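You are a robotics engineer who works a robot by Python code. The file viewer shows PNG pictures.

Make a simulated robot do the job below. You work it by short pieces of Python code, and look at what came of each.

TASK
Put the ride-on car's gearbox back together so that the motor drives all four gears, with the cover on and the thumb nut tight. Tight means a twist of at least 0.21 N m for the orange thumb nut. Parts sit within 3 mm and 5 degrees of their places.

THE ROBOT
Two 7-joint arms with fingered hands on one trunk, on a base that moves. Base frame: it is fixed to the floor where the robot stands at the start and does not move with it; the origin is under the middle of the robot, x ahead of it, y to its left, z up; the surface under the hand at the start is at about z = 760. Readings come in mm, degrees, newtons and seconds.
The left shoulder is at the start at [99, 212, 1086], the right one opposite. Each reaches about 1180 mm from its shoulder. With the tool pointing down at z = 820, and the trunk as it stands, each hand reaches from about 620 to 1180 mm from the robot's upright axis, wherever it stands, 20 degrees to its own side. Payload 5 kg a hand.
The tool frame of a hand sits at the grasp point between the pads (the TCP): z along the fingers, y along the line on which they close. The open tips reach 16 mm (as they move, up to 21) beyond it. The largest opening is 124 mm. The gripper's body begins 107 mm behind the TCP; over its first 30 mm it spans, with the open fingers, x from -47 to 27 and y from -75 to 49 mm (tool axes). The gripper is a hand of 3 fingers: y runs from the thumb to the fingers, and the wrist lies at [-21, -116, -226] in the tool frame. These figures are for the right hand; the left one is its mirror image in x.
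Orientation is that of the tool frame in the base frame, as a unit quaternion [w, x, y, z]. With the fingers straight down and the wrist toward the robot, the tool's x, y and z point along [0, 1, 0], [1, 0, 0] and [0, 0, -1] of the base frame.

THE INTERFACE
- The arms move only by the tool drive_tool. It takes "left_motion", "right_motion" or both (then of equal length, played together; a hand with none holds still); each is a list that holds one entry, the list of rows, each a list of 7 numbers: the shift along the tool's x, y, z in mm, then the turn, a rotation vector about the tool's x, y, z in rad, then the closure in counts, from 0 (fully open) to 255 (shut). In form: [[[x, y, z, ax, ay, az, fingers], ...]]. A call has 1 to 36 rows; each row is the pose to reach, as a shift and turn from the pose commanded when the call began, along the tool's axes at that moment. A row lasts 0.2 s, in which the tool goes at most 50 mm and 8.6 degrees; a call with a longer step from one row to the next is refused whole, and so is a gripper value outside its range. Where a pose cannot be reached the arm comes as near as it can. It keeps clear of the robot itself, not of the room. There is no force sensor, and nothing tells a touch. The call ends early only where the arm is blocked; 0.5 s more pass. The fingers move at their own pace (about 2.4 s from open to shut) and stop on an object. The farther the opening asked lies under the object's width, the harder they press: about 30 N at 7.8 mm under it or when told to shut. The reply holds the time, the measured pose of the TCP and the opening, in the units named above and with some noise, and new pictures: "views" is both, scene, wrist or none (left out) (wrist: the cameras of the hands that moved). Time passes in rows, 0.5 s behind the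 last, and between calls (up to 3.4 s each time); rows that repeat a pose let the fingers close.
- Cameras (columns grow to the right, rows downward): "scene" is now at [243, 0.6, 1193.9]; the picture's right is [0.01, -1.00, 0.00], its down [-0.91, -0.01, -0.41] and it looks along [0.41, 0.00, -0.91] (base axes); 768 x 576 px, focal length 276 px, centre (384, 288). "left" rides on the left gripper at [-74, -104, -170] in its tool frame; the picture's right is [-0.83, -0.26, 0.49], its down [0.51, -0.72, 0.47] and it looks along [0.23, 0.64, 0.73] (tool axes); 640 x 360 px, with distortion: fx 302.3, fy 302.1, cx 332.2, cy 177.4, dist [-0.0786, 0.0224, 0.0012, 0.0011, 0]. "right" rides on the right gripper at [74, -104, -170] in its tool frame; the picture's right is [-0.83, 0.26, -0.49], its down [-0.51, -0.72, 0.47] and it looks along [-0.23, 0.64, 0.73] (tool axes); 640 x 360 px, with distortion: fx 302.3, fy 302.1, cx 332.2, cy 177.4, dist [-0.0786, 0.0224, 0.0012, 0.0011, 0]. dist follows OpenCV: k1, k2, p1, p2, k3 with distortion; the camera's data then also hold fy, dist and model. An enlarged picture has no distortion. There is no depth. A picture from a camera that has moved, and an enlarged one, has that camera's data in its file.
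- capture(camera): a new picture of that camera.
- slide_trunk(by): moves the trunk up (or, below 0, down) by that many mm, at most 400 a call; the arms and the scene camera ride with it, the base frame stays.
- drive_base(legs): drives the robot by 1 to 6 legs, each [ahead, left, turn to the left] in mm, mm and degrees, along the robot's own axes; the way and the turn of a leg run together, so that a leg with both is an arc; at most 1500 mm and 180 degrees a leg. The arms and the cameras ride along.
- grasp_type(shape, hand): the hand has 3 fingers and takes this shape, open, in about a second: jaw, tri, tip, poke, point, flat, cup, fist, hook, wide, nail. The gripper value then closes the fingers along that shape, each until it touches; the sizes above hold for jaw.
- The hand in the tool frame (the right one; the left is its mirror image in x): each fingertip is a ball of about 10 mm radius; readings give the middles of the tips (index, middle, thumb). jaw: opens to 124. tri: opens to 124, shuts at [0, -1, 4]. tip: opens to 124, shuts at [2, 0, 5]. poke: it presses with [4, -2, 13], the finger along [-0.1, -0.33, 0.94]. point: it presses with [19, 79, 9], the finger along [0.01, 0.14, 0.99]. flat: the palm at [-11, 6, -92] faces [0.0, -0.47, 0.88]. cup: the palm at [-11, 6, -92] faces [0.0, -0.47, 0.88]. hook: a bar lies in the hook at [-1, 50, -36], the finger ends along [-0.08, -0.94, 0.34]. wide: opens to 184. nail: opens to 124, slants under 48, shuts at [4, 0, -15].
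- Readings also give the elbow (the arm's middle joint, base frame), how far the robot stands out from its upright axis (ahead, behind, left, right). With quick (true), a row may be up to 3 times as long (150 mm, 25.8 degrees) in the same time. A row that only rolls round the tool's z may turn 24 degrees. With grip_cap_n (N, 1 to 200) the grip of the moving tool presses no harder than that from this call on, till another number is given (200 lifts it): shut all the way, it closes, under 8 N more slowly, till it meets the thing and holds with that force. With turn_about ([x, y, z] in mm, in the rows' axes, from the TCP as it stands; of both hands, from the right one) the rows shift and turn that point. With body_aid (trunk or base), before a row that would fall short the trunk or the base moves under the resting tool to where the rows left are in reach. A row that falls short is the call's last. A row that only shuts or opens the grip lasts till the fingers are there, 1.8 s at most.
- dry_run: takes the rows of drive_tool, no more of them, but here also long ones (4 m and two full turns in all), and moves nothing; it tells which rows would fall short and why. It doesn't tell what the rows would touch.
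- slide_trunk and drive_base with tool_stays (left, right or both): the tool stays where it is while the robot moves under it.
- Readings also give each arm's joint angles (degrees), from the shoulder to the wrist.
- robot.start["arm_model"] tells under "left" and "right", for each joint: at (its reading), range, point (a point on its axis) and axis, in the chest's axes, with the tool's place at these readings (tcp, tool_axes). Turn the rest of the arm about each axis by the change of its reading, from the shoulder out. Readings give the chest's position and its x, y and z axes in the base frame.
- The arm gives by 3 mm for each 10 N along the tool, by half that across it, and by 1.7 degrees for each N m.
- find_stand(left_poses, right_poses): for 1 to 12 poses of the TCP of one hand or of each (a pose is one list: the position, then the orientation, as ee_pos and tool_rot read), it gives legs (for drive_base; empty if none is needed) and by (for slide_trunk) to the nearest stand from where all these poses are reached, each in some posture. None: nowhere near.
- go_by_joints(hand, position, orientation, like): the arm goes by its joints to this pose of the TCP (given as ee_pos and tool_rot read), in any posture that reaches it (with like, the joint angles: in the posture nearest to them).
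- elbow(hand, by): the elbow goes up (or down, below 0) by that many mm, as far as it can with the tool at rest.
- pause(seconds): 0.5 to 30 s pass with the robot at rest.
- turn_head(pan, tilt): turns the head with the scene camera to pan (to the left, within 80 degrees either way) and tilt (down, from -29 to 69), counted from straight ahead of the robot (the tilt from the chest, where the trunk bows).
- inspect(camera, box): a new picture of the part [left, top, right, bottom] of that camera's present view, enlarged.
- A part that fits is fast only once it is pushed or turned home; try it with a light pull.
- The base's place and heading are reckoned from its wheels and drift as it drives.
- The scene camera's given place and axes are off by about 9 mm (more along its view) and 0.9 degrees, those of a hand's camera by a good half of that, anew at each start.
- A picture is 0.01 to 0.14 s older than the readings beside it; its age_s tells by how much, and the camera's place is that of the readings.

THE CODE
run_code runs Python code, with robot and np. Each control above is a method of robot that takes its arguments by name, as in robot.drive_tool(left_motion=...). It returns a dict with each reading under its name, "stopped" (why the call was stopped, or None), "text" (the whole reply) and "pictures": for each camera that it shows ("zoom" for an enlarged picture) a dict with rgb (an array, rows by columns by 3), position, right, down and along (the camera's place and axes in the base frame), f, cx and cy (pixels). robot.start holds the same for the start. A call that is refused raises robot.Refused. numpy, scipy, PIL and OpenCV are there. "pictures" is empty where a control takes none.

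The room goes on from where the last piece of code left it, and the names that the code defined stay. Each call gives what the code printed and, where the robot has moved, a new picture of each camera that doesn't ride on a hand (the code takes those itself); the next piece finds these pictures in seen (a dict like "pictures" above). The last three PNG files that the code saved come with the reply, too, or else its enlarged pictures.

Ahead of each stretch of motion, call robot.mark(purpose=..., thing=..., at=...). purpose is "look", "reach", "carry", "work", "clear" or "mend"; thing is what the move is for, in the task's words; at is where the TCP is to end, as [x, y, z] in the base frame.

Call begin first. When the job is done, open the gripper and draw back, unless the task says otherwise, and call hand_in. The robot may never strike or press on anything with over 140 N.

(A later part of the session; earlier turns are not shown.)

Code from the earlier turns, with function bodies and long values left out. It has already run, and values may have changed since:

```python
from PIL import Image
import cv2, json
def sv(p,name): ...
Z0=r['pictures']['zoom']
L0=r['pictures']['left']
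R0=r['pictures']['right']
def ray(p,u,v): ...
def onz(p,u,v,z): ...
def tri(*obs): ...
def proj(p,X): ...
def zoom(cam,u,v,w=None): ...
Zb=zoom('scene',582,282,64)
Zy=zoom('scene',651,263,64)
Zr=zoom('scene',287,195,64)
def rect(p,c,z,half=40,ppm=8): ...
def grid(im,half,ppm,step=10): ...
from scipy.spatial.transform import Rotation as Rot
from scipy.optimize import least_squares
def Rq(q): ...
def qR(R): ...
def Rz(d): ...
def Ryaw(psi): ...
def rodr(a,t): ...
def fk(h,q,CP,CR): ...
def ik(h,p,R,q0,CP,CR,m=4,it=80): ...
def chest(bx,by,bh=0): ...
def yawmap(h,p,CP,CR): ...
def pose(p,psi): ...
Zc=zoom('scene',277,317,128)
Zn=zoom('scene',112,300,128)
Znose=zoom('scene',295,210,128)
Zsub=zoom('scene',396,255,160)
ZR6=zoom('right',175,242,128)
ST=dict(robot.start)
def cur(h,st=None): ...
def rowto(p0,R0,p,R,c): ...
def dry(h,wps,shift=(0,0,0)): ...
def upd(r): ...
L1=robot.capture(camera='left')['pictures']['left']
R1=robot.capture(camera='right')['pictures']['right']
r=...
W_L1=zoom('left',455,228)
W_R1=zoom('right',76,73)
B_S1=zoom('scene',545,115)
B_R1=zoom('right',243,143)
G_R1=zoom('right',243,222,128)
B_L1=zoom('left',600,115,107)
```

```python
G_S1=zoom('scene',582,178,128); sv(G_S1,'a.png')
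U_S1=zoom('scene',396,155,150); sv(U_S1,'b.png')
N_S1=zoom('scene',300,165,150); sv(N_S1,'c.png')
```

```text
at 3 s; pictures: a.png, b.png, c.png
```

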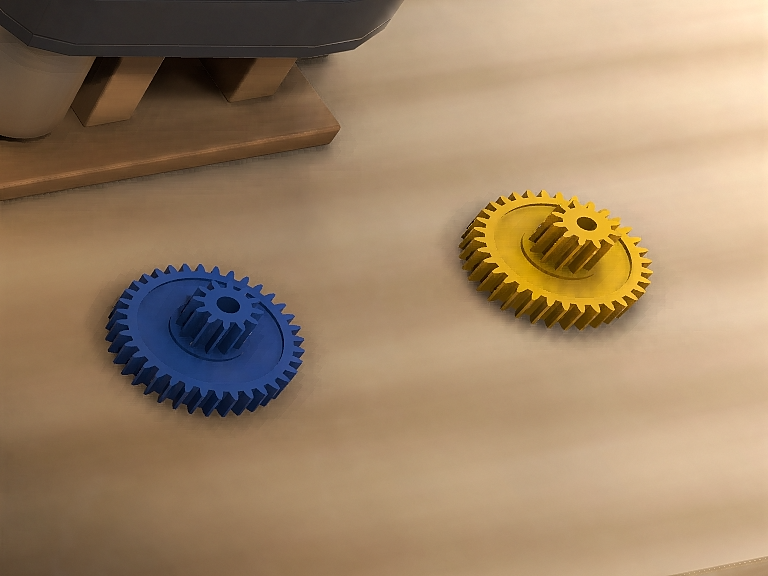

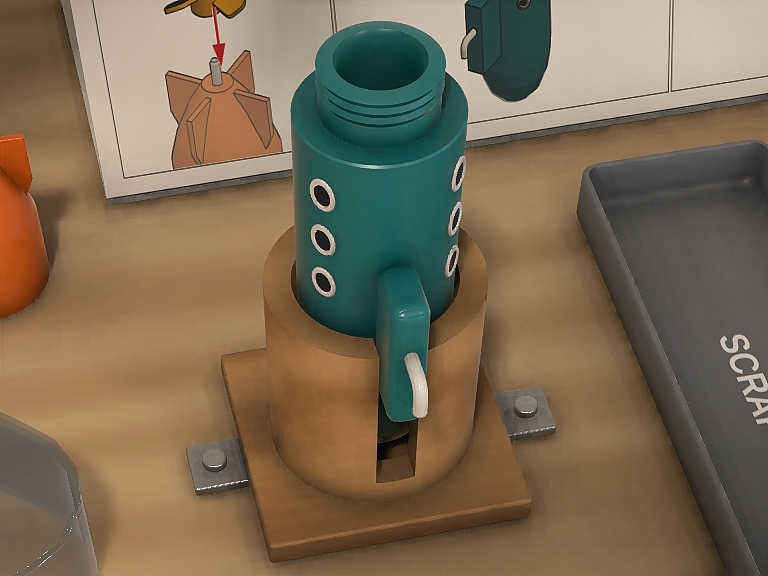

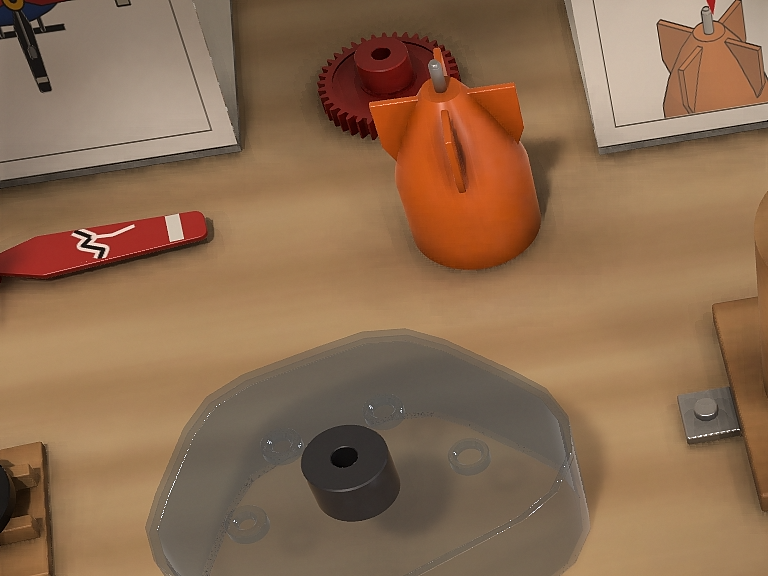

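```python
U_L1=zoom('left',490,285,160); sv(U_L1,'a.png')
N_L1=zoom('left',350,262,128); sv(N_L1,'b.png')
sv(Zsub,'c.png')
```

```text
at 3 s; pictures: a.png, b.png, c.png
```

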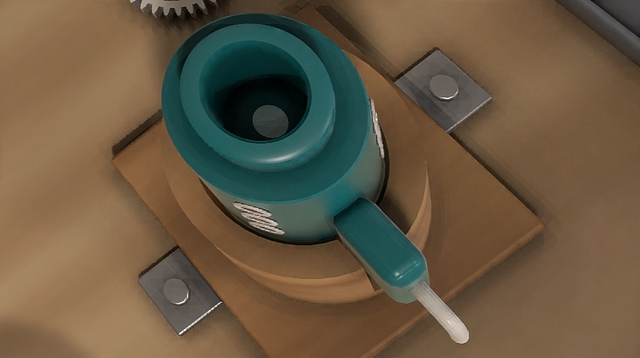

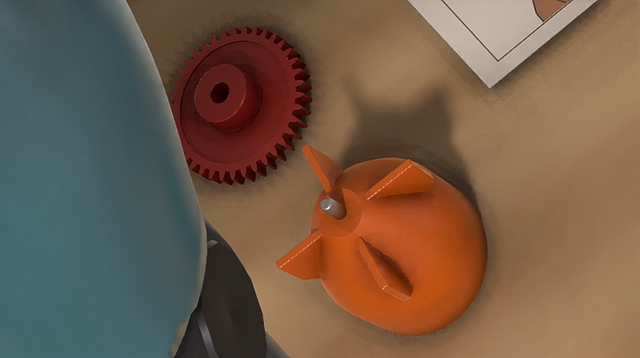

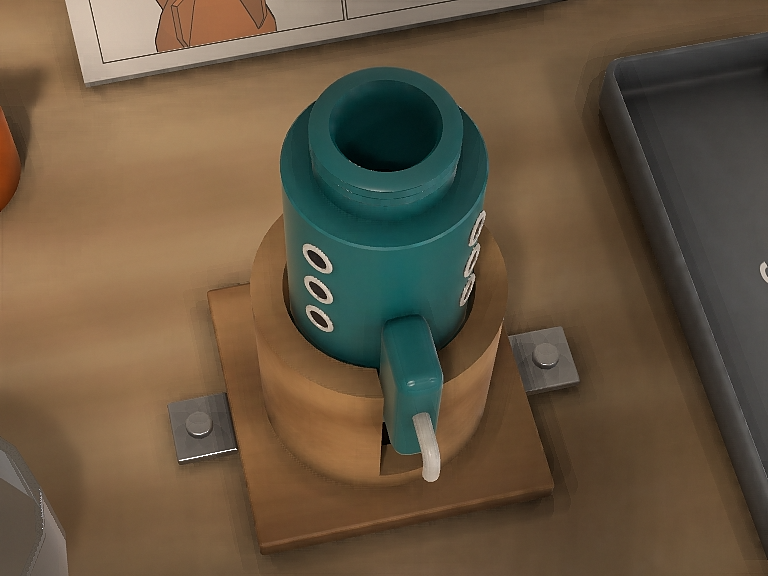

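```python
U_R1=zoom('right',66,110,128); sv(U_R1,'a.png')
T_S1=zoom('scene',158,205,128); sv(T_S1,'b.png')
sv(Znose,'c.png')
```

```text
at 3 s; pictures: a.png, b.png, c.png
```

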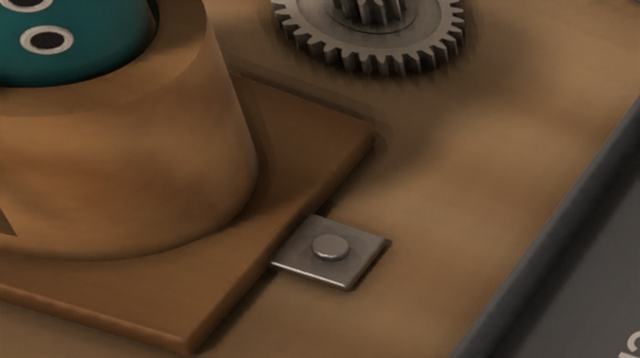

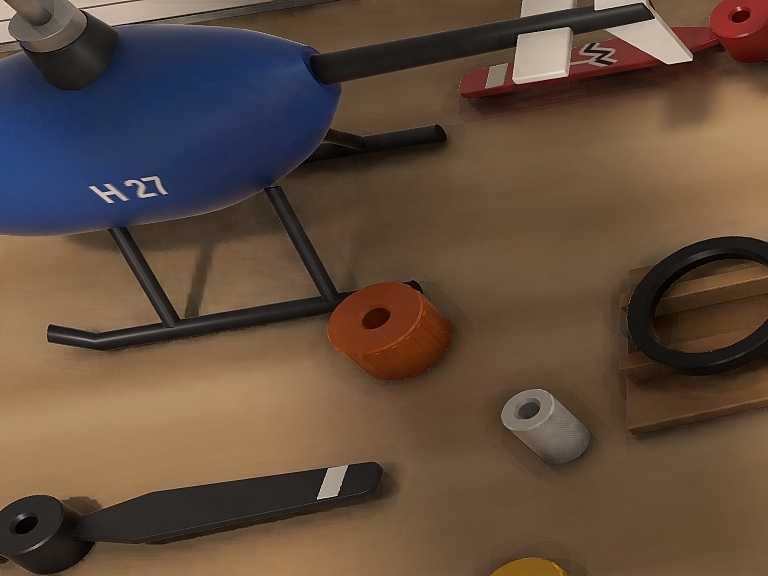

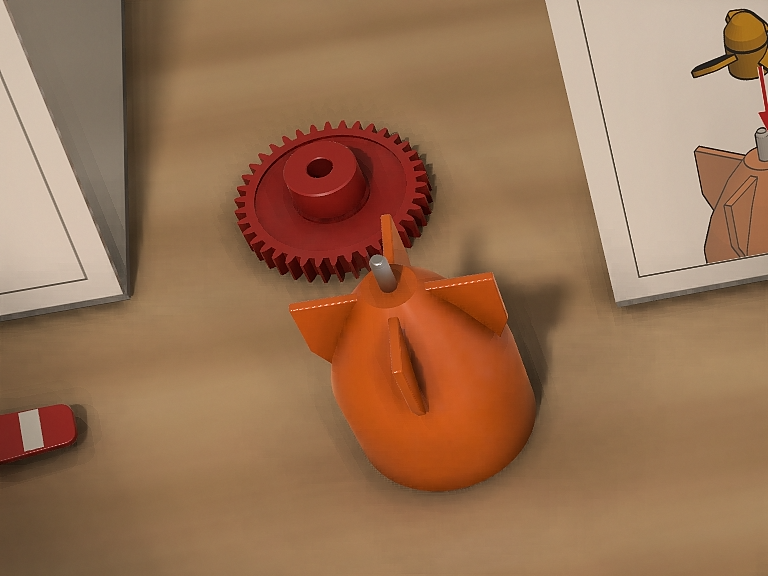

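```python
OBS=[]
def add(p,cam,stand,**pts):
    q={k:v for k,v in p.items() if k!='rgb'}
    for n,uv in pts.items(): OBS.append((q,cam,stand,n,np.array(uv,float)))
add(Z0,'scene',0,A1=(310.5,144),A2=(385,75.5),A4=(642,199.5),stud=(568,78),pin=(258,358))
add(ZR6,'right',0,A1=(221,42),A2=(371,15),A3=(485,100),A4=(461,244),stud=(342,115),pin=(141,208),scrG=(14,156))
add(Zb,'scene',0,blue=(460,233)); add(Zy,'scene',0,yellow=(475,235)); add(Zr,'scene',0,red=(351,228),nose=(467,411))
add(Zn,'scene',0,nut=(366.5,374)); add(Zc,'scene',0,cover=(341,265))
add(Zsub,'scene',0,scrL=(198,423),scrR=(546,354),sub=(386,125),postL=(86,83))
add(B_S1,'scene',1,A1=(335,145.5),A2=(401,97),A3=(527,109),A4=(606,182),stud=(533,54),pin=(300,349),scrG=(95,472))
add(B_R1,'right',1,A3=(484,84),A4=(476,192),stud=(396,35),pin=(177,166.5),scrG=(22,161))
add(G_R1,'right',1,blue=(146,125),yellow=(518,212.5))
add(B_L1,'left',1,A1=(500,34),pin=(593.5,231))
add(G_S1,'scene',1,blue=(228,304.5),yellow=(587,223.5))
add(U_S1,'scene',1,scrL=(214,457),scrR=(526,403),sub=(381,61),postL=(107,199))
add(N_S1,'scene',1,red=(380.5,53.5),nose=(434.5,63),cover=(344,457))
add(U_L1,'left',1,scrL=(176,291),scrR=(444,86),sub=(255,90))
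add(N_L1,'left',1,red=(219.5,93),nose=(326.5,204),postL=(490,87))
add(U_R1,'right',1,scrR=(330,245))
add(T_S1,'scene',1,nut=(376,317))
add(W_L1,'left',1,white=(303,160.5)); add(W_R1,'right',1,white=(319,150))
CAL={c:np.zeros(6) for c in('scene','left','right')}; STD=np.zeros(3); PT={}
def corr(p,cam,stand=1,cal=None,std=None,extra=None):
    cal=CAL[cam] if cal is None else cal; std=STD if std is None else std
    if extra is not None: cal=cal+extra
    R=np.array([p['right'],p['down'],p['along']]).T
    U,_,Vt=np.linalg.svd(R);R=U@Vt
    o=np.array(p['position'])+R@cal[:3];R=R@Rot.from_rotvec(np.radians(cal[3:])).as_matrix()
    if stand==0:
        o=Rz(std[2])@o+[std[0],std[1],0];R=Rz(std[2])@R
    q=dict(p);q.update(position=o,right=R[:,0],down=R[:,1],along=R[:,2]);return q
SAMEZ=[['A1','A2','A3','A4'],['blue','yellow','white'],['scrL','scrR','scrG']]
FIXZ={}
def BA(verbose=True,sig_t=0.2,sig_r=0.03):
    global STD
    names=sorted({o[3] for o in OBS}); shots=sorted({(o[1],)+tuple(np.round(o[0]['position'],1)) for o in OBS})
    for n in names:
        if n not in PT:
            ob=[(corr(o[0],o[1],o[2]),*o[4]) for o in OBS if o[3]==n]
            PT[n]=tri(*ob)[0] if len(ob)>1 else onz(*ob[0],780)
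    cams=['scene','left','right'];ns=len(shots)
    groups={}
    for i,o in enumerate(OBS): groups.setdefault(id(o[0]),[]).append(i)
    x0=np.r_[np.concatenate([CAL[c] for c in cams]),STD,np.zeros(6*ns),np.concatenate([PT[n] for n in names])]
    def f(x,det=False):
        cal={c:x[6*i:6*i+6] for i,c in enumerate(cams)};std=x[18:21];ex=x[21:21+6*ns].reshape(-1,6);P=dict(zip(names,x[21+6*ns:].reshape(-1,3)))
        res=[];info=[]
        for g in groups.values():
            p,cam,stand=OBS[g[0]][:3]
            q=corr(p,cam,stand,cal[cam],std,ex[shots.index((cam,)+tuple(np.round(p['position'],1)))])
            X=np.array([P[OBS[i][3]] for i in g]);e=proj(q,X)-np.array([OBS[i][4] for i in g])
            res.append(e.ravel()/(1.0 if p['f']<2500 else 2))
            if det: info+=[(cam,stand,OBS[i][3],e[k]) for k,i in enumerate(g)]
        if det: return info
        res+=[cal['scene']/[5,5,8,.55,.55,.55],cal['left']/[3,3,4,.35,.35,.35],cal['right']/[3,3,4,.35,.35,.35],std/[5,5,.5],(ex/([sig_t]*3+[sig_r]*3)).ravel()]
        for s in SAMEZ:
            z=np.array([P[n][2] for n in s if n in P]);res.append((z-z.mean())/0.15)
        for n,(z,s) in FIXZ.items(): res.append([(P[n][2]-z)/s])
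        return np.concatenate(res)
    s=least_squares(f,x0,loss='soft_l1',f_scale=2,x_scale='jac');x=s.x
    sd=np.sqrt(np.diag(np.linalg.pinv(s.jac.T@s.jac)))
    for i,c in enumerate(cams): CAL[c]=x[6*i:6*i+6]
    STD=x[18:21]
    for n,v in zip(names,x[21+6*ns:].reshape(-1,3)): PT[n]=v
    if verbose:
        print('cost',s.cost,'n',len(OBS))
        for i,c in enumerate(cams): print(c,CAL[c],'+-',sd[6*i:6*i+6])
        print('std',STD)
        for n,v in zip(names,sd[21+6*ns:].reshape(-1,3)): print('%7s'%n,PT[n],'+-',v)
        for a in f(x,True):
            if np.linalg.norm(a[3])>2: print(a)
BA()
for a,b in (('pin','A1'),('A1','A2'),('A2','A3'),('A3','A4'),('stud','A1'),('stud','A2'),('stud','A3'),('stud','A4')): print(a,b,np.linalg.norm((PT[a]-PT[b])[:2]))
```

```text
cost 12.886657487711513 n 57
scene [ 0.2  -1.45  6.49  0.42 -0.69  0.26] +- [2.78 3.35 2.78 0.1  0.17 0.22]
left [-1.62 -3.56 -0.17 -0.2  -0.35 -0.38] +- [2.6  2.66 2.93 0.21 0.21 0.21]
right [-2.14  3.59 -1.78 -0.64  0.17 -0.11] +- [2.87 2.74 2.85 0.21 0.18 0.19]
std [-0.93  1.53  0.11]
     A1 [ 594.78 -277.53  865.66] +- [4.43 3.01 4.75]
     A2 [ 619.8  -303.89  865.72] +- [4.65 3.18 4.75]
     A3 [ 612.89 -342.07  865.76] +- [4.62 3.38 4.75]
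     A4 [ 575.08 -356.6   865.72] +- [4.33 3.4  4.75]
   blue [ 456.51 -327.2   778.57] +- [3.57 3.1  5.51]
  cover [376.91 172.52 816.7 ] +- [3.29 3.96 5.23]
   nose [561.31 160.61 831.85] +- [4.39 4.05 5.08]
    nut [388.6  453.48 772.1 ] +- [3.98 6.74 5.69]
    pin [ 561.15 -280.11  821.42] +- [4.23 2.98 5.11]
  postL [603.74 110.03 764.04] +- [4.81 3.81 5.7 ]
    red [646.95 209.32 778.53] +- [5.32 4.68 5.61]
   scrG [ 572.71 -233.89  766.16] +- [4.38 2.85 5.6 ]
   scrL [450.05  55.75 766.15] +- [3.55 3.19 5.59]
   scrR [478.63 -69.05 766.17] +- [3.67 2.62 5.59]
   stud [ 580.65 -316.17  898.53] +- [4.31 3.16 4.48]
    sub [464.43  -6.84 913.27] +- [3.43 2.74 4.37]
  white [570.52  -8.93 778.59] +- [4.38 3.02 5.52]
 yellow [ 493.05 -455.85  778.58] +- [3.97 4.05 5.52]
pin A1 33.72149592659761
A1 A2 36.34935486889124
A2 A3 38.80215787085122
A3 A4 40.510933880401815
stud A1 41.14028519558224
stud A2 41.029767712106384
stud A3 41.354088355271
stud A4 40.81270568361661
at 3 s; pictures: none, as the robot has not moved
```

```python
from scipy.spatial.transform import Slerp
LOG=[]   # (hand, ee_pos, R, camera position, camera R)
def camR(p):
    R=np.array([p['right'],p['down'],p['along']]).T;U,_,Vt=np.linalg.svd(R);return U@Vt
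def logpose(h):
    p=robot.capture(camera=h)['pictures'][h];e,R=cur(h);LOG.append((h,e,R,np.array(p['position']),camR(p)));return p
LOG+= [('left',*cur('left',robot.start),L0['position'],camR(L0)),('right',*cur('right',robot.start),R0['position'],camR(R0)),('left',*cur('left'),L1['position'],camR(L1)),('right',*cur('right'),R1['position'],camR(R1))]
def mount(h):
    M=np.diag([-1,1,1]);ts=[];Rs=[]
    for hh,e,R,c,Rc in LOG:
        t=R.T@(c-e);Q=R.T@Rc
        if hh!=h: t=M@t;Q=M@Q@M
        ts.append(t);Rs.append(Q)
    return np.mean(ts,0),Rot.from_matrix(np.array(Rs)).mean().as_matrix(),np.std(ts,0)
print(mount('left'))
def toolpose(h,p=None):
    p=p or robot.capture(camera=h)['pictures'][h]
    t,Q,_=mount(h);R=camR(p)@Q.T;return np.array(p['position'])-R@t,R
def yawof(R): return np.degrees(np.arctan2(R[1,1],R[0,1]))
def tiltof(R): return np.degrees(np.arcsin(R[:2,2]))
CMD={h:toolpose(h) for h in('left','right')}; CL={'left':0,'right':0}
def plan(h,wps,v=38,w=7.5,blend=45,nmin=2,start=None):
    """wps: list of (pos, yaw or R); corners rounded; returns list of (pos,R)"""
    p0,R0_=start or CMD[h]
    P=[p0]+[np.array(a,float) for a,_ in wps];Rs=[R0_]+[Ryaw(b) if np.isscalar(b) else b for _,b in wps]
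    d=[max(np.linalg.norm(P[i+1]-P[i])/v,np.degrees(Rot.from_matrix(Rs[i].T@Rs[i+1]).magnitude())/w,1e-3) for i in range(len(wps))]
    S=np.r_[0,np.cumsum(d)];sl=Slerp(S,Rot.from_matrix(np.array(Rs)));P=np.array(P)
    lin=lambda s:np.array([np.interp(s,S,P[:,k]) for k in range(3)])
    def pos(s):
        for i in range(1,len(S)-1):
            b=min(blend/v,d[i-1]/2,d[i]/2)
            if b>0 and abs(s-S[i])<b:
                t=(s-S[i]+b)/(2*b);return (1-t)**2*lin(S[i]-b)+2*t*(1-t)*P[i]+t*t*lin(S[i]+b)
        return lin(s)
    n=max(nmin,int(np.ceil(S[-1]+2)))
    sp=np.minimum(1,np.minimum(np.arange(1,n+1),np.arange(n,0,-1))/3.);s=np.minimum(np.cumsum(sp)/sp.sum()*S[-1],S[-1])
    return [(pos(x),sl(x).as_matrix()) for x in s]
def play(tr,cl=None,quiet=False,**kw):
    """tr: {hand: [(pos,R),...]}, cl: {hand: closure or list}"""
    n=max(len(t) for t in tr.values());args={};cl=cl or {}
    for h,t in tr.items():
        t=t+[t[-1]]*(n-len(t));c=cl.get(h,CL[h]);c=[c]*n if np.isscalar(c) else list(c)+[c[-1]]*(n-len(c))
        args[h+'_motion']=[[rowto(*CMD[h],p,R,ci) for (p,R),ci in zip(t,c)]]
    r=upd(robot.drive_tool(**args,**kw))
    for h,t in tr.items():
        CMD[h]=t[-1];CL[h]=args[h+'_motion'][0][-1][6];logpose(h);e,R=toolpose(h)
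        if not quiet: print(h,'t',r['clock'],'rows',n,'at',e,'err',e-CMD[h][0],'yaw %.2f'%yawof(R),'tilt',tiltof(R),'gap',r[h+'_finger_gap'],'cl',CL[h],'\n   tips',r[h+'_fingertips'],'q',r[h+'_joint angles'],'chest',r['chest position'])
    if r['stopped']: print('STOPPED',r['stopped']);print(r['text'])
    return r
def dryp(h,t):
    r=robot.dry_run(**{h+'_motion':[[rowto(*CMD[h],p,R,CL[h]) for p,R in t]]});print('dry',len(t),r['text'].split('\n')[0]);return 'every row' in r['text']
t=plan('left',[((571,-9,990),-68),((571,-9,890),-77)])
if dryp('left',t):
    robot.mark(purpose='reach',thing='white gear',at=[571,-9,890])
    r=play({'left':t},{'left':list(np.linspace(15,150,len(t)-2))});print(r['text'])
    L2=robot.capture(camera='left')['pictures']['left']; sv(L2,'a.png')
    R2=robot.capture(camera='right')['pictures']['right']; sv(R2,'b.png')
    H_S2=zoom('scene',380,72,190); sv(H_S2,'c.png')
```

```text
(array([ -74.01, -103.3 , -171.04]), array([[-0.83,  0.51,  0.23],
       [-0.26, -0.72,  0.64],
       [ 0.49,  0.47,  0.73]]), array([0.71, 0.9 , 1.  ]))
dry 14 every row is in reach
left t 6.5 rows 14 at [571.15  -9.08 889.37] err [ 0.15 -0.08 -0.63] yaw -76.77 tilt [-0.14 -0.01] gap 49.1 cl 150.0 
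   tips [[-12.2, 35.3, 4.6], [12.8, 34.9, 5.6], [0.4, -36.8, 4.0]] q [107.4, 29.9, -58.7, 92.1, 87.1, -77.0, -21.4] chest [-132.9, 2.0, 1097.1]
clock: 6.5
left_ee_pos: [571.2, -7.8, 890.8]
left_tool_rot: [-0.001, 0.994, 0.113, -0.002]
left_finger_gap: 49.1
left_shape: tri
left_fingertips: [[-12.2, 35.3, 4.6], [12.8, 34.9, 5.6], [0.4, -36.8, 4.0]]
left_joint angles: [107.4, 29.9, -58.7, 92.1, 87.1, -77.0, -21.4]
left_elbow: [296.7, 425.9, 961.4]
right_ee_pos: [348.9, -426.0, 1099.5]
right_tool_rot: [-0.001, 0.707, 0.708, 0.0]
right_finger_gap: 123.6
right_shape: jaw
right_fingertips: [[8.8, 71.4, 4.3], [-16.0, 72.2, 4.5], [0.3, -72.3, 1.6]]
right_joint angles: [40.2, 93.2, 29.0, 125.7, 89.8, -85.1, 37.4]
right_elbow: [-85.9, -684.4, 1133.8]
left joints allow a turn about the tool's z of: [150.0, -190.0]
trunk travel left (down, up): [-275.0, 289.0]
robot x, y, heading: [-213.5, 0.3, 0.1]
stands out: [843.0, 297.0, 519.0, 771.0]
chest position: [-132.9, 2.0, 1097.1]
chest axes: [[0.8069, 0.0019, -0.5907], [-0.0023, 1.0, 0.0], [0.5907, 0.0014, 0.8069]]
head pan, tilt: [0.5, 65.7]
at 7 s; pictures: scene, a.png, b.png, c.png
```

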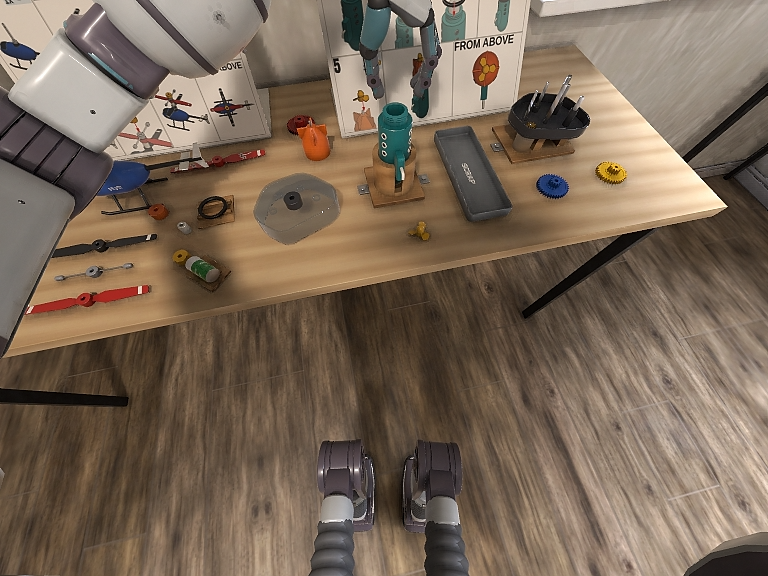

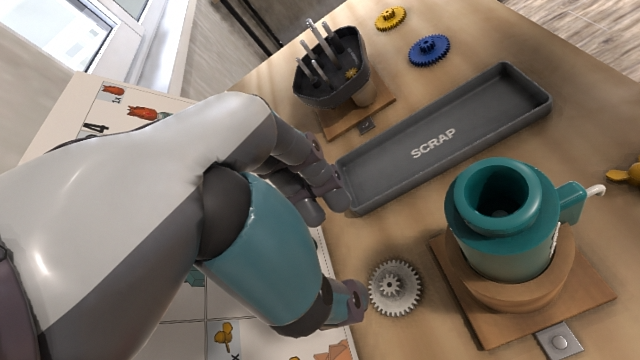

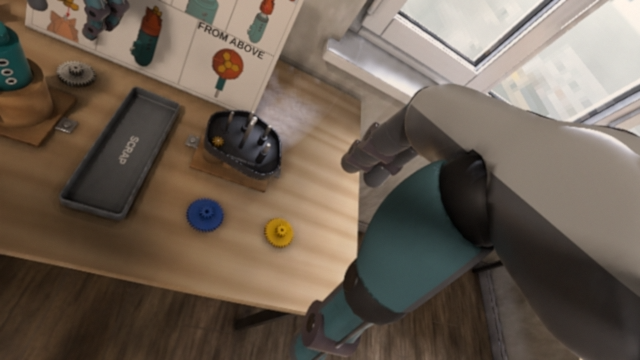

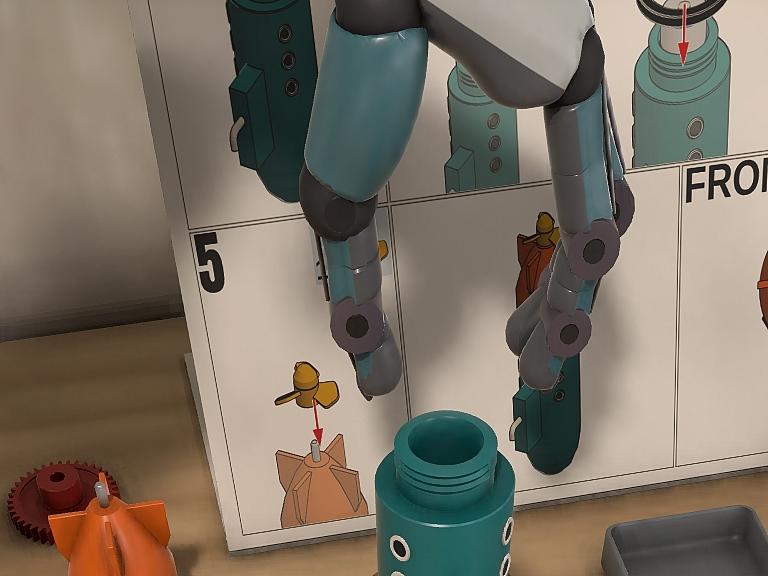

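```python
W_L2=zoom('left',385,288,128); sv(W_L2,'a.png')
B_L2=zoom('left',335,55,160); sv(B_L2,'b.png')
G_L2=zoom('left',410,36,128); sv(G_L2,'c.png')
```

```text
at 7 s; pictures: a.png, b.png, c.png
```

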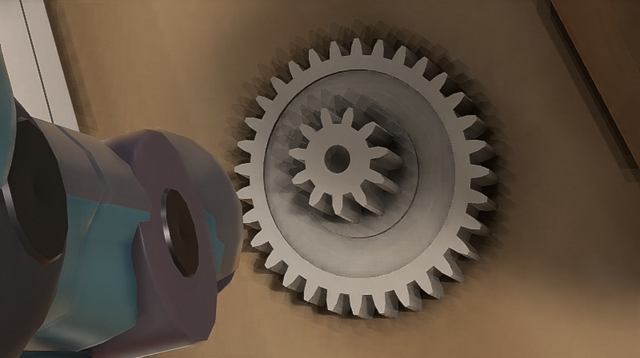

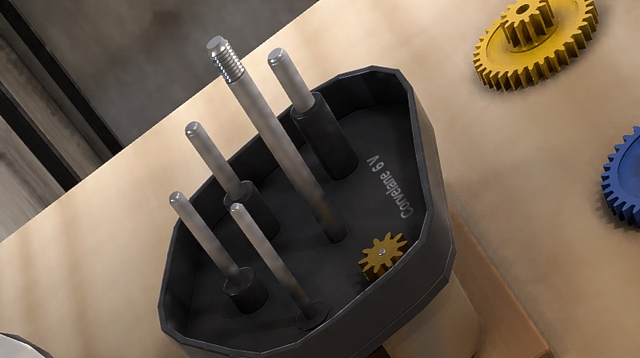

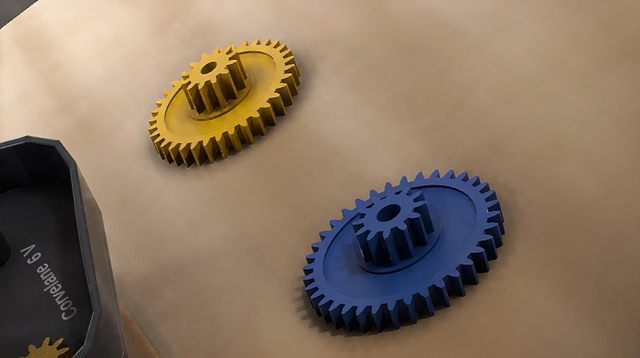

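```python
U_L2=zoom('left',560,335,107); sv(U_L2,'a.png')
V_L2=zoom('left',365,128,107); sv(V_L2,'b.png')
F_S2=zoom('scene',398,85,100); sv(F_S2,'c.png')
e,R=toolpose('left')
print(proj(corr(F_S2,'scene'),[e+R@np.array(t) for t in ST['left_fingertips']]))
```

```text
[[525.76 322.93]
 [496.16 266.68]
 [214.83 333.14]]
at 7 s; pictures: a.png, b.png, c.png
```

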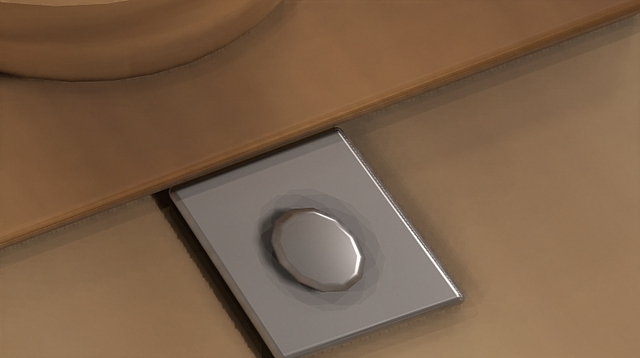

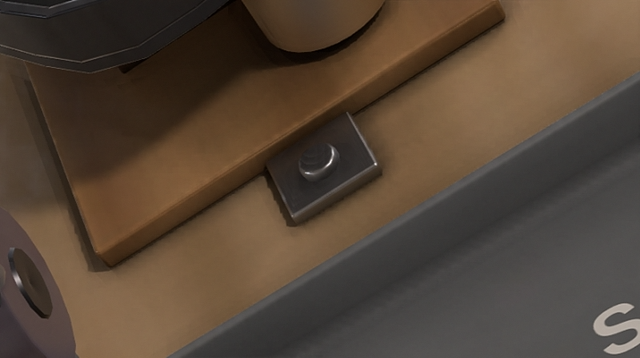

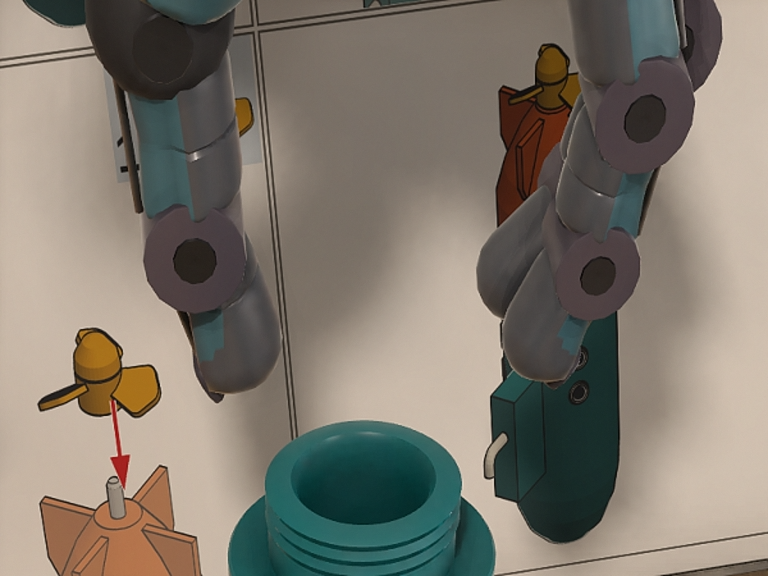

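```python
add(W_L2,'left',1,white=(337,159))
add(B_L2,'left',1,A1=(237,207),A2=(176,196),A3=(192.5,126.5),A4=(276,54),stud=(214,42),pin=(382.5,252.5))
add(G_L2,'left',1,yellow=(208.5,68),blue=(388.5,213))
add(U_L2,'left',1,scrL=(319,251)); add(V_L2,'left',1,scrG=(318.5,158))
KN=[]  # known 3D points seen by a camera: (pic, cam, X, uv, sigma_px)
for t_,uv in zip(ST['left_fingertips'],[(545,340),(517,280),(238,351)]): KN.append(({k:v for k,v in F_S2.items() if k!='rgb'},'scene',e+R@np.array(t_),np.array(uv,float),6))
import inspect as _i
def BA(verbose=True,sig_t=0.2,sig_r=0.03,show=None):
    global STD
    names=sorted({o[3] for o in OBS}); key=lambda p,c:(c,)+tuple(np.round(p['position'],1)); shots=sorted({key(o[0],o[1]) for o in OBS})
    for n in names:
        if n not in PT:
            ob=[(corr(o[0],o[1],o[2]),*o[4]) for o in OBS if o[3]==n]
            PT[n]=tri(*ob)[0] if len(ob)>1 else onz(*ob[0],780)
    cams=['scene','left','right'];ns=len(shots)
    groups={}
    for i,o in enumerate(OBS): groups.setdefault(id(o[0]),[]).append(i)
    x0=np.r_[np.concatenate([CAL[c] for c in cams]),STD,np.zeros(6*ns),np.concatenate([PT[n] for n in names])]
    def f(x,det=False):
        cal={c:x[6*i:6*i+6] for i,c in enumerate(cams)};std=x[18:21];ex=x[21:21+6*ns].reshape(-1,6);P=dict(zip(names,x[21+6*ns:].reshape(-1,3)))
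        res=[];info=[]
        for g in groups.values():
            p,cam,stand=OBS[g[0]][:3]
            q=corr(p,cam,stand,cal[cam],std,ex[shots.index(key(p,cam))])
            X=np.array([P[OBS[i][3]] for i in g]);e=proj(q,X)-np.array([OBS[i][4] for i in g])
            res.append(e.ravel()/(1.0 if p['f']<2500 else 2))
            if det: info+=[(cam,stand,OBS[i][3],e[k]) for k,i in enumerate(g)]
        for p,cam,X,uv,sg in KN:
            e=proj(corr(p,cam,1,cal[cam]),X)[0]-uv;res.append(e/sg)
            if det: info.append((cam,'known',sg,e))
        if det: return info
        res+=[cal['scene']/[5,5,8,.55,.55,.55],cal['left']/[3,3,4,.35,.35,.35],cal['right']/[3,3,4,.35,.35,.35],std/[5,5,.5],(ex/([sig_t]*3+[sig_r]*3)).ravel()]
        for s in SAMEZ:
            z=np.array([P[n][2] for n in s if n in P]);res.append((z-z.mean())/0.15)
        for n,(z,s) in FIXZ.items(): res.append([(P[n][2]-z)/s])
        return np.concatenate(res)
    s=least_squares(f,x0,loss='soft_l1',f_scale=2,x_scale='jac',max_nfev=25);x=s.x
    sd=np.sqrt(np.diag(np.linalg.pinv(s.jac.T@s.jac)))
    for i,c in enumerate(cams): CAL[c]=x[6*i:6*i+6]
    STD=x[18:21]
    for n,v in zip(names,x[21+6*ns:].reshape(-1,3)): PT[n]=v
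    if verbose:
        print('cost',s.cost,'n',len(OBS))
        for i,c in enumerate(cams): print(c,CAL[c],'+-',sd[6*i:6*i+6])
        print('std',STD)
        for n,v in zip(names,sd[21+6*ns:].reshape(-1,3)):
            if show is None or n in show: print('%7s'%n,PT[n],'+-',v)
        for a in f(x,True):
            if np.linalg.norm(a[3])>2: print(a)
BA()
for a,b in (('pin','A1'),('A1','A2'),('A2','A3'),('A3','A4')): print(a,b,np.linalg.norm((PT[a]-PT[b])[:2]))
```

```text
cost 23.94924399175904 n 68
scene [-1.06 -2.67  3.73  0.44 -0.87  0.1 ] +- [1.89 1.15 1.4  0.09 0.13 0.19]
left [-5.27 -5.51 -1.31 -0.29 -0.52 -0.34] +- [1.09 0.95 0.92 0.13 0.14 0.17]
right [-0.85 -0.24 -2.41 -0.59  0.04 -0.24] +- [1.88 1.35 1.75 0.17 0.15 0.16]
std [-0.01  2.39  0.09]
     A1 [ 598.   -274.99  866.97] +- [1.18 1.05 0.96]
     A2 [ 623.3  -301.34  867.02] +- [1.3  1.18 0.96]
     A3 [ 616.38 -339.69  867.05] +- [1.41 1.29 0.96]
     A4 [ 578.58 -354.37  867.01] +- [1.39 1.29 0.96]
   blue [ 459.74 -325.34  779.27] +- [1.15 1.14 1.04]
  cover [378.02 176.43 818.05] +- [1.1  0.89 1.52]
   nose [563.86 165.25 832.92] +- [1.1  0.74 1.28]
    nut [388.88 459.14 773.45] +- [2.04 2.02 1.94]
    pin [ 564.34 -277.63  822.52] +- [1.12 1.03 1.01]
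  postL [606.58 114.56 764.79] +- [1.16 0.76 1.46]
    red [650.06 214.73 779.2 ] +- [1.52 1.07 1.53]
   scrG [ 575.58 -231.23  767.24] +- [0.99 0.96 1.06]
   scrL [451.78  59.49 767.24] +- [0.62 0.46 1.06]
   scrR [480.96 -65.95 767.21] +- [0.55 0.51 1.07]
   stud [ 584.14 -313.83  899.97] +- [1.29 1.15 0.94]
    sub [466.6   -3.73 914.9 ] +- [0.58 0.44 1.06]
  white [573.2   -5.32 779.32] +- [0.62 0.57 1.05]
 yellow [ 496.81 -454.33  779.26] +- [1.61 1.61 1.05]
('scene', 'known', 6, array([-4.23, -2.64]))
('scene', 'known', 6, array([-5.62,  1.09]))
('scene', 'known', 6, array([-6.53, -3.7 ]))
pin A1 33.76256508339238
A1 A2 36.52970866606816
A2 A3 38.96920059346051
A3 A4 40.55904132999474
at 7 s; pictures: none, as the robot has not moved
```

```python
def samp(p,X,img=None):
    uv=proj(p,X).astype(np.float32)
    return cv2.remap(p['rgb'] if img is None else img,uv[None,:,0].copy(),uv[None,:,1].copy(),cv2.INTER_LINEAR)[0].astype(float)
def circ(c,r,n=720,R=None):
    a=np.arange(n)*2*np.pi/n;v=np.stack([np.cos(a),np.sin(a),0*a],1)*r
    return np.array(c)+(v if R is None else v@R.T)
def spec(p,c,r,lo=8,hi=50):
    s=samp(p,circ(c,r)).sum(1);F=np.fft.rfft(s);k=lo+np.argmax(abs(F[lo:hi]));return k,round(abs(F[k])/360,1),round((-np.degrees(np.angle(F[k]))/k)%(360/k),2)
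pw=corr(W_L2,'left');w=PT['white']
for dz in (10,11,12,13,14): print(dz,spec(pw,w-[0,0,dz],26.5,25))
print('white pinion',spec(pw,w,9,6,20))
for n,Z in (('blue',Zb),('yellow',Zy),('red',Zr)):
    p=corr(Z,'scene',0)
    for r_ in (28,29,30,31): print(n,r_,spec(p,PT[n]-[0,0,12],r_,25))
ims=[rect(pw,w,w[2]-12,32,8),rect(pw,w,w[2],32,8),rect(corr(B_L1,'left'),PT['pin'],PT['pin'][2],16,16)]
for im in ims[:2]:
    for r_ in (3,11,23,28): cv2.circle(im,(256,256),int(r_*8),(255,0,0),1)
cv2.circle(ims[2],(256,256),int(9.5*16),(255,0,0),1)
Image.fromarray(np.hstack(ims)).save('a.png')
```

```text
10 (np.int64(32), np.float64(115.0), np.float64(1.13))
11 (np.int64(32), np.float64(136.9), np.float64(0.99))
12 (np.int64(32), np.float64(139.8), np.float64(0.86))
13 (np.int64(32), np.float64(121.5), np.float64(0.7))
14 (np.int64(32), np.float64(81.8), np.float64(0.49))
white pinion (np.int64(11), np.float64(126.0), np.float64(15.35))
blue 28 (np.int64(36), np.float64(62.7), np.float64(2.49))
blue 29 (np.int64(36), np.float64(50.6), np.float64(2.56))
blue 30 (np.int64(35), np.float64(28.9), np.float64(9.7))
blue 31 (np.int64(39), np.float64(18.8), np.float64(2.98))
yellow 28 (np.int64(33), np.float64(84.9), np.float64(1.85))
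yellow 29 (np.int64(35), np.float64(34.9), np.float64(9.33))
yellow 30 (np.int64(38), np.float64(27.8), np.float64(8.51))
yellow 31 (np.int64(39), np.float64(25.3), np.float64(1.85))
red 28 (np.int64(37), np.float64(19.8), np.float64(5.41))
red 29 (np.int64(37), np.float64(44.1), np.float64(5.47))
red 30 (np.int64(37), np.float64(57.4), np.float64(5.69))
red 31 (np.int64(37), np.float64(48.5), np.float64(5.8))
at 7 s; pictures: a.png
```

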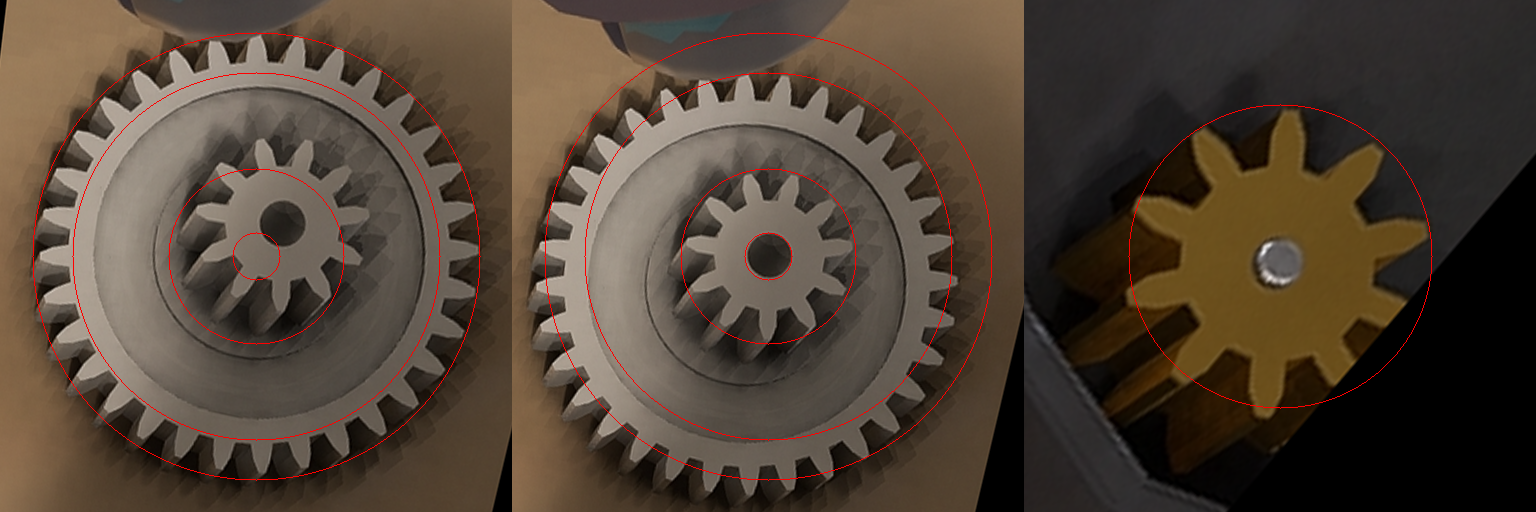

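```python
def drawballs(p,h,im=None,r=10):
    im=(p['rgb'] if im is None else im).copy();e,R=toolpose(h)
    for t_ in ST[h+'_fingertips']:
        c=e+R@np.array(t_);d=c-p['position'];d/=np.linalg.norm(d);a=np.cross(d,[0,0,1]);a/=np.linalg.norm(a)
        uv=proj(p,circ(c,r,60,np.array([a,np.cross(d,a),d]).T))
        for u in uv: cv2.circle(im,(int(round(u[0])),int(round(u[1]))),1,(0,255,0),-1)
    return im
F_L2=zoom('left',325,200,128)
Image.fromarray(np.vstack([drawballs(corr(F_L2,'left'),'left'),drawballs(corr(W_L2,'left'),'left')])).save('a.png')
F_R2=zoom('right',105,25,107)
Image.fromarray(drawballs(corr(F_R2,'right'),'left')).save('b.png')
Image.fromarray(drawballs(corr(F_S2,'scene'),'left')).save('c.png')
```

```text
at 7 s; pictures: a.png, b.png, c.png
```

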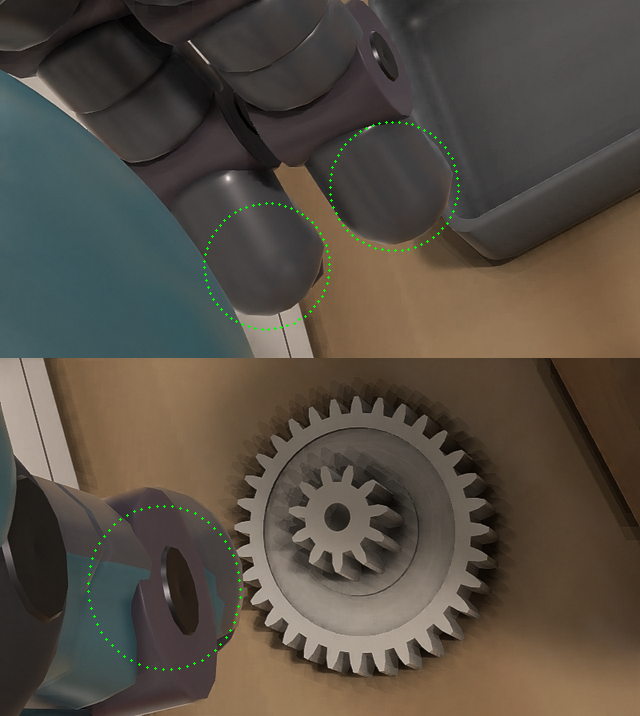

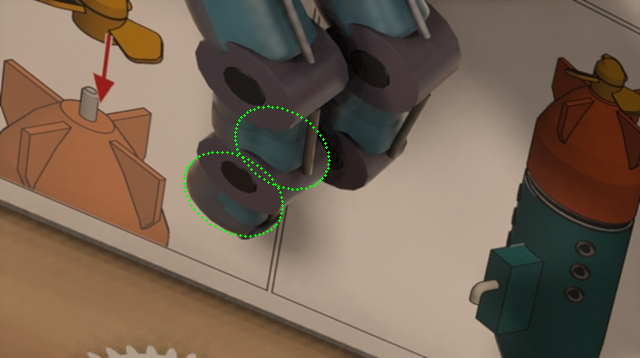

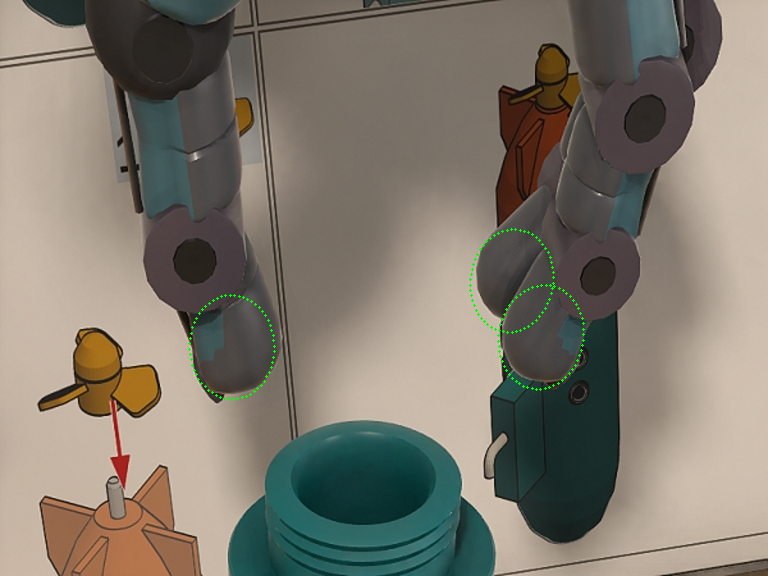

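```python
KN=[(k[0],k[1],k[2],np.array(uv,float),8) for k,uv in zip(KN,[(543,331),(516,271),(236,344)])]
BA(show=['white','A1'])
g=PT['white']-Ryaw(-77)@np.array([0.3,1.3,0]);g[2]=PT['white'][2]+3.6
t=plan('left',[((g[0],g[1],820),-77),(g,-77)],v=22)
robot.mark(purpose='reach',thing='white gear',at=[float(x) for x in g])
r=play({'left':t},{'left':[160,170,180,186]})
L3=robot.capture(camera='left')['pictures']['left']; sv(L3,'a.png')
W_L3=zoom('left',335,245,160); Image.fromarray(drawballs(corr(W_L3,'left'),'left')).save('b.png')
W_R3=zoom('right',80,62,107); Image.fromarray(drawballs(corr(W_R3,'right'),'left')).save('c.png')
print(proj(corr(W_L3,'left'),PT['white']))
```

```text
cost 21.957553379217426 n 68
scene [-1.57 -1.87  5.08  0.42 -0.81  0.16] +- [1.9  1.19 1.47 0.09 0.13 0.19]
left [-4.8  -4.84  0.01 -0.27 -0.45 -0.31] +- [1.11 0.98 1.01 0.13 0.14 0.17]
right [-1.28  0.73 -1.66 -0.65  0.05 -0.2 ] +- [1.9  1.38 1.77 0.18 0.15 0.16]
std [0.17 2.1  0.09]
     A1 [ 597.91 -275.6   865.09] +- [1.19 1.07 1.13]
  white [573.32  -5.64 777.41] +- [0.61 0.59 1.23]
('scene', 'known', 8, array([-3.21, -2.11]))
('scene', 'known', 8, array([-5.8 ,  1.64]))
('scene', 'known', 8, array([-6.36, -5.01]))
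left t 8.4 rows 7 at [571.43  -4.22 783.3 ] err [-1.31  0.22  2.29] yaw -76.85 tilt [ 0.14 -0.11] gap 35.0 cl 186.0 
   tips [[-12.0, 25.9, 5.4], [11.8, 26.0, 4.4], [0.1, -28.0, 2.5]] q [99.9, 30.9, -61.0, 91.5, 83.0, -70.5, -25.8] chest [-132.4, 0.8, 1097.7]
[[324.42 185.18]]
at 8 s; pictures: scene, a.png, b.png, c.png
```

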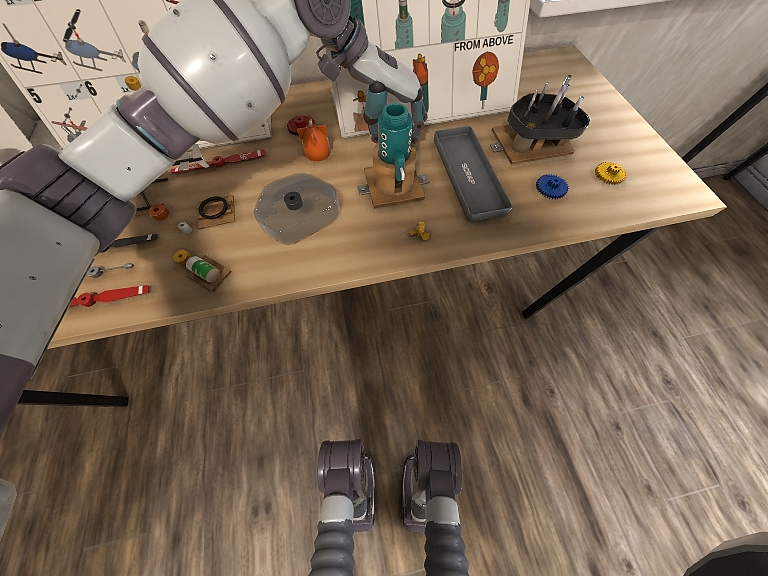

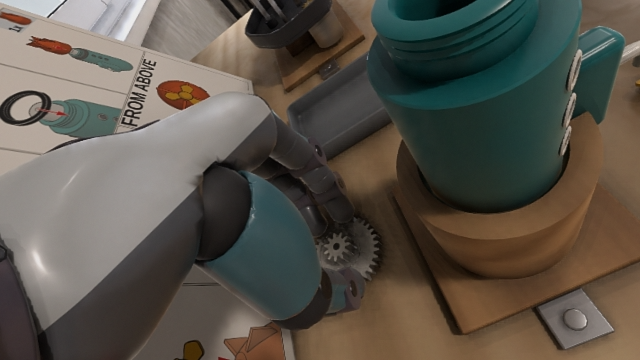

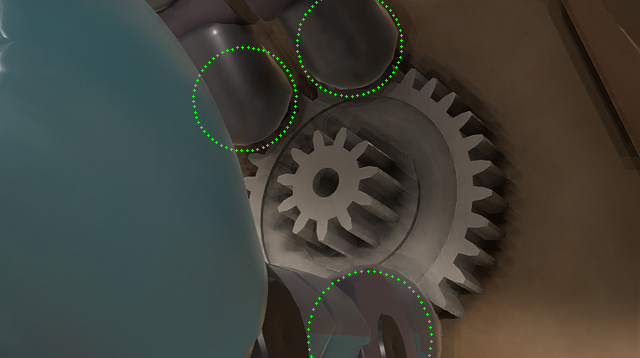

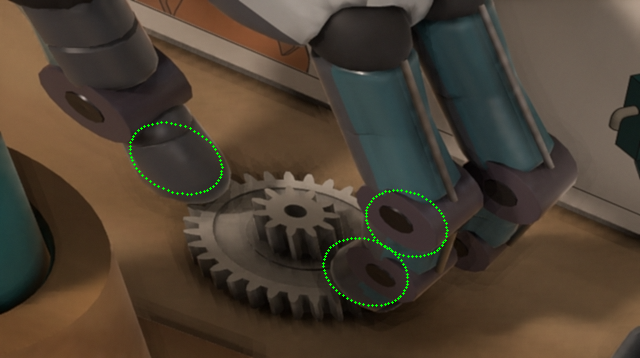

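```python
add(W_L3,'left',1,white=(326,182))
FIXZ['white']=(779.7,0.7)
g2=CMD['left'][0]+[0,0,2.0]
robot.mark(purpose='reach',thing='white gear',at=[float(x) for x in g2])
r=play({'left':[(g2,Ryaw(-77))]*3},{'left':[200,255,255]},grip_cap_n=10)
W_L4=zoom('left',335,245,128); Image.fromarray(drawballs(corr(W_L4,'left'),'left')).save('b.png')
W_R4=zoom('right',80,62,107); Image.fromarray(drawballs(corr(W_R4,'right'),'left')).save('c.png')
print(r['text'])
```

```text
left t 9.3 rows 3 at [572.94  -4.48 782.23] err [ 0.2  -0.04 -0.79] yaw -76.84 tilt [-0.11  0.04] gap 28.7 cl 255.0 
   tips [[-11.9, 24.2, 5.3], [11.9, 23.4, 3.8], [0.3, -24.4, 2.1]] q [100.1, 30.8, -61.0, 91.2, 83.1, -70.6, -25.8] chest [-132.2, 0.8, 1097.6]
clock: 9.3
left_ee_pos: [572.9, -4.0, 783.4]
left_tool_rot: [0.0, 0.993, 0.115, 0.0]
left_finger_gap: 28.7
left_shape: tri
left_fingertips: [[-11.9, 24.2, 5.3], [11.9, 23.4, 3.8], [0.3, -24.4, 2.1]]
left_joint angles: [100.1, 30.8, -61.0, 91.2, 83.1, -70.6, -25.8]
left_elbow: [273.8, 430.9, 914.4]
right_ee_pos: [348.7, -425.9, 1099.5]
right_tool_rot: [-0.001, 0.707, 0.708, 0.0]
right_finger_gap: 123.6
right_shape: jaw
right_fingertips: [[8.8, 71.4, 4.3], [-16.0, 72.2, 4.5], [0.3, -72.3, 1.6]]
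right_joint angles: [40.1, 93.2, 29.0, 125.8, 89.8, -85.1, 37.4]
right_elbow: [-85.9, -684.4, 1133.8]
left joints allow a turn about the tool's z of: [150.0, -180.0]
trunk travel left (down, up): [-275.0, 289.0]
robot x, y, heading: [-213.5, 0.3, 0.1]
stands out: [846.0, 297.0, 524.0, 771.0]
chest position: [-132.2, 0.8, 1097.6]
chest axes: [[0.8072, 0.0019, -0.5903], [-0.0024, 1.0, 0.0], [0.5902, 0.0014, 0.8072]]
head pan, tilt: [0.5, 65.7]
at 9 s; pictures: scene, b.png, c.png
```

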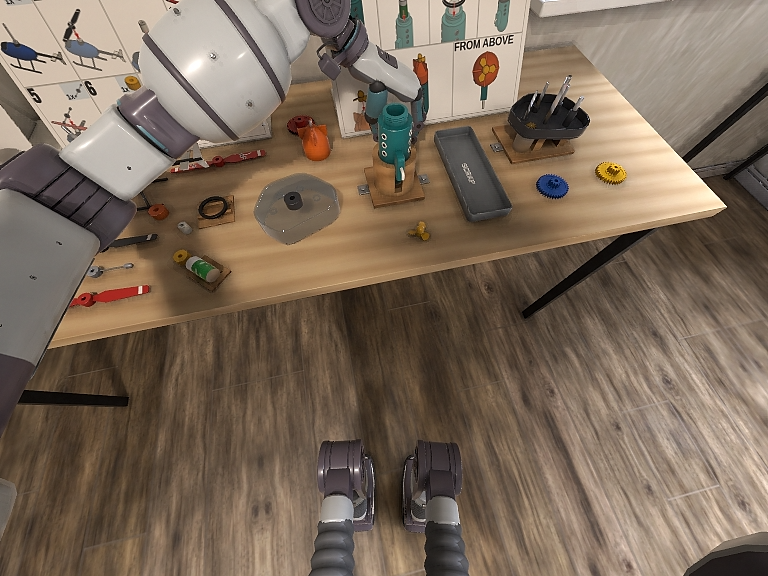

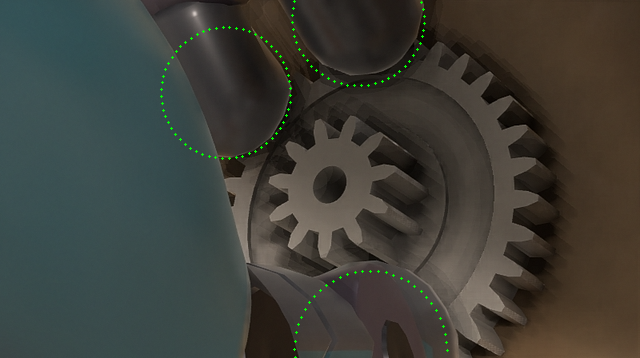

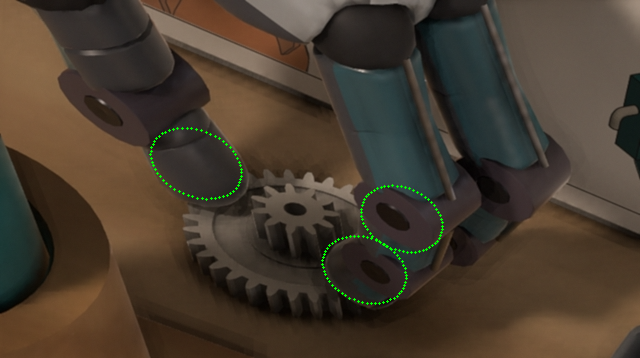

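```python
r=robot.dry_run(left_motion=[[[0,0,0,0,0,0,255]]]);print(r['text'])
print(toolpose('left')[0])
W_L4=zoom('left',335,245,128); sv(W_L4,'b.png')
W_R4=zoom('right',80,62,107); sv(W_R4,'c.png')
```

```text
every row is in reach
left fingertips at the last pose, as now bent (base frame): [[566.0, -30.0, 778.0], [590.0, -23.0, 779.0], [567.0, 20.0, 780.0]]
[572.94  -4.48 782.23]
at 9 s; pictures: scene, b.png, c.png
```

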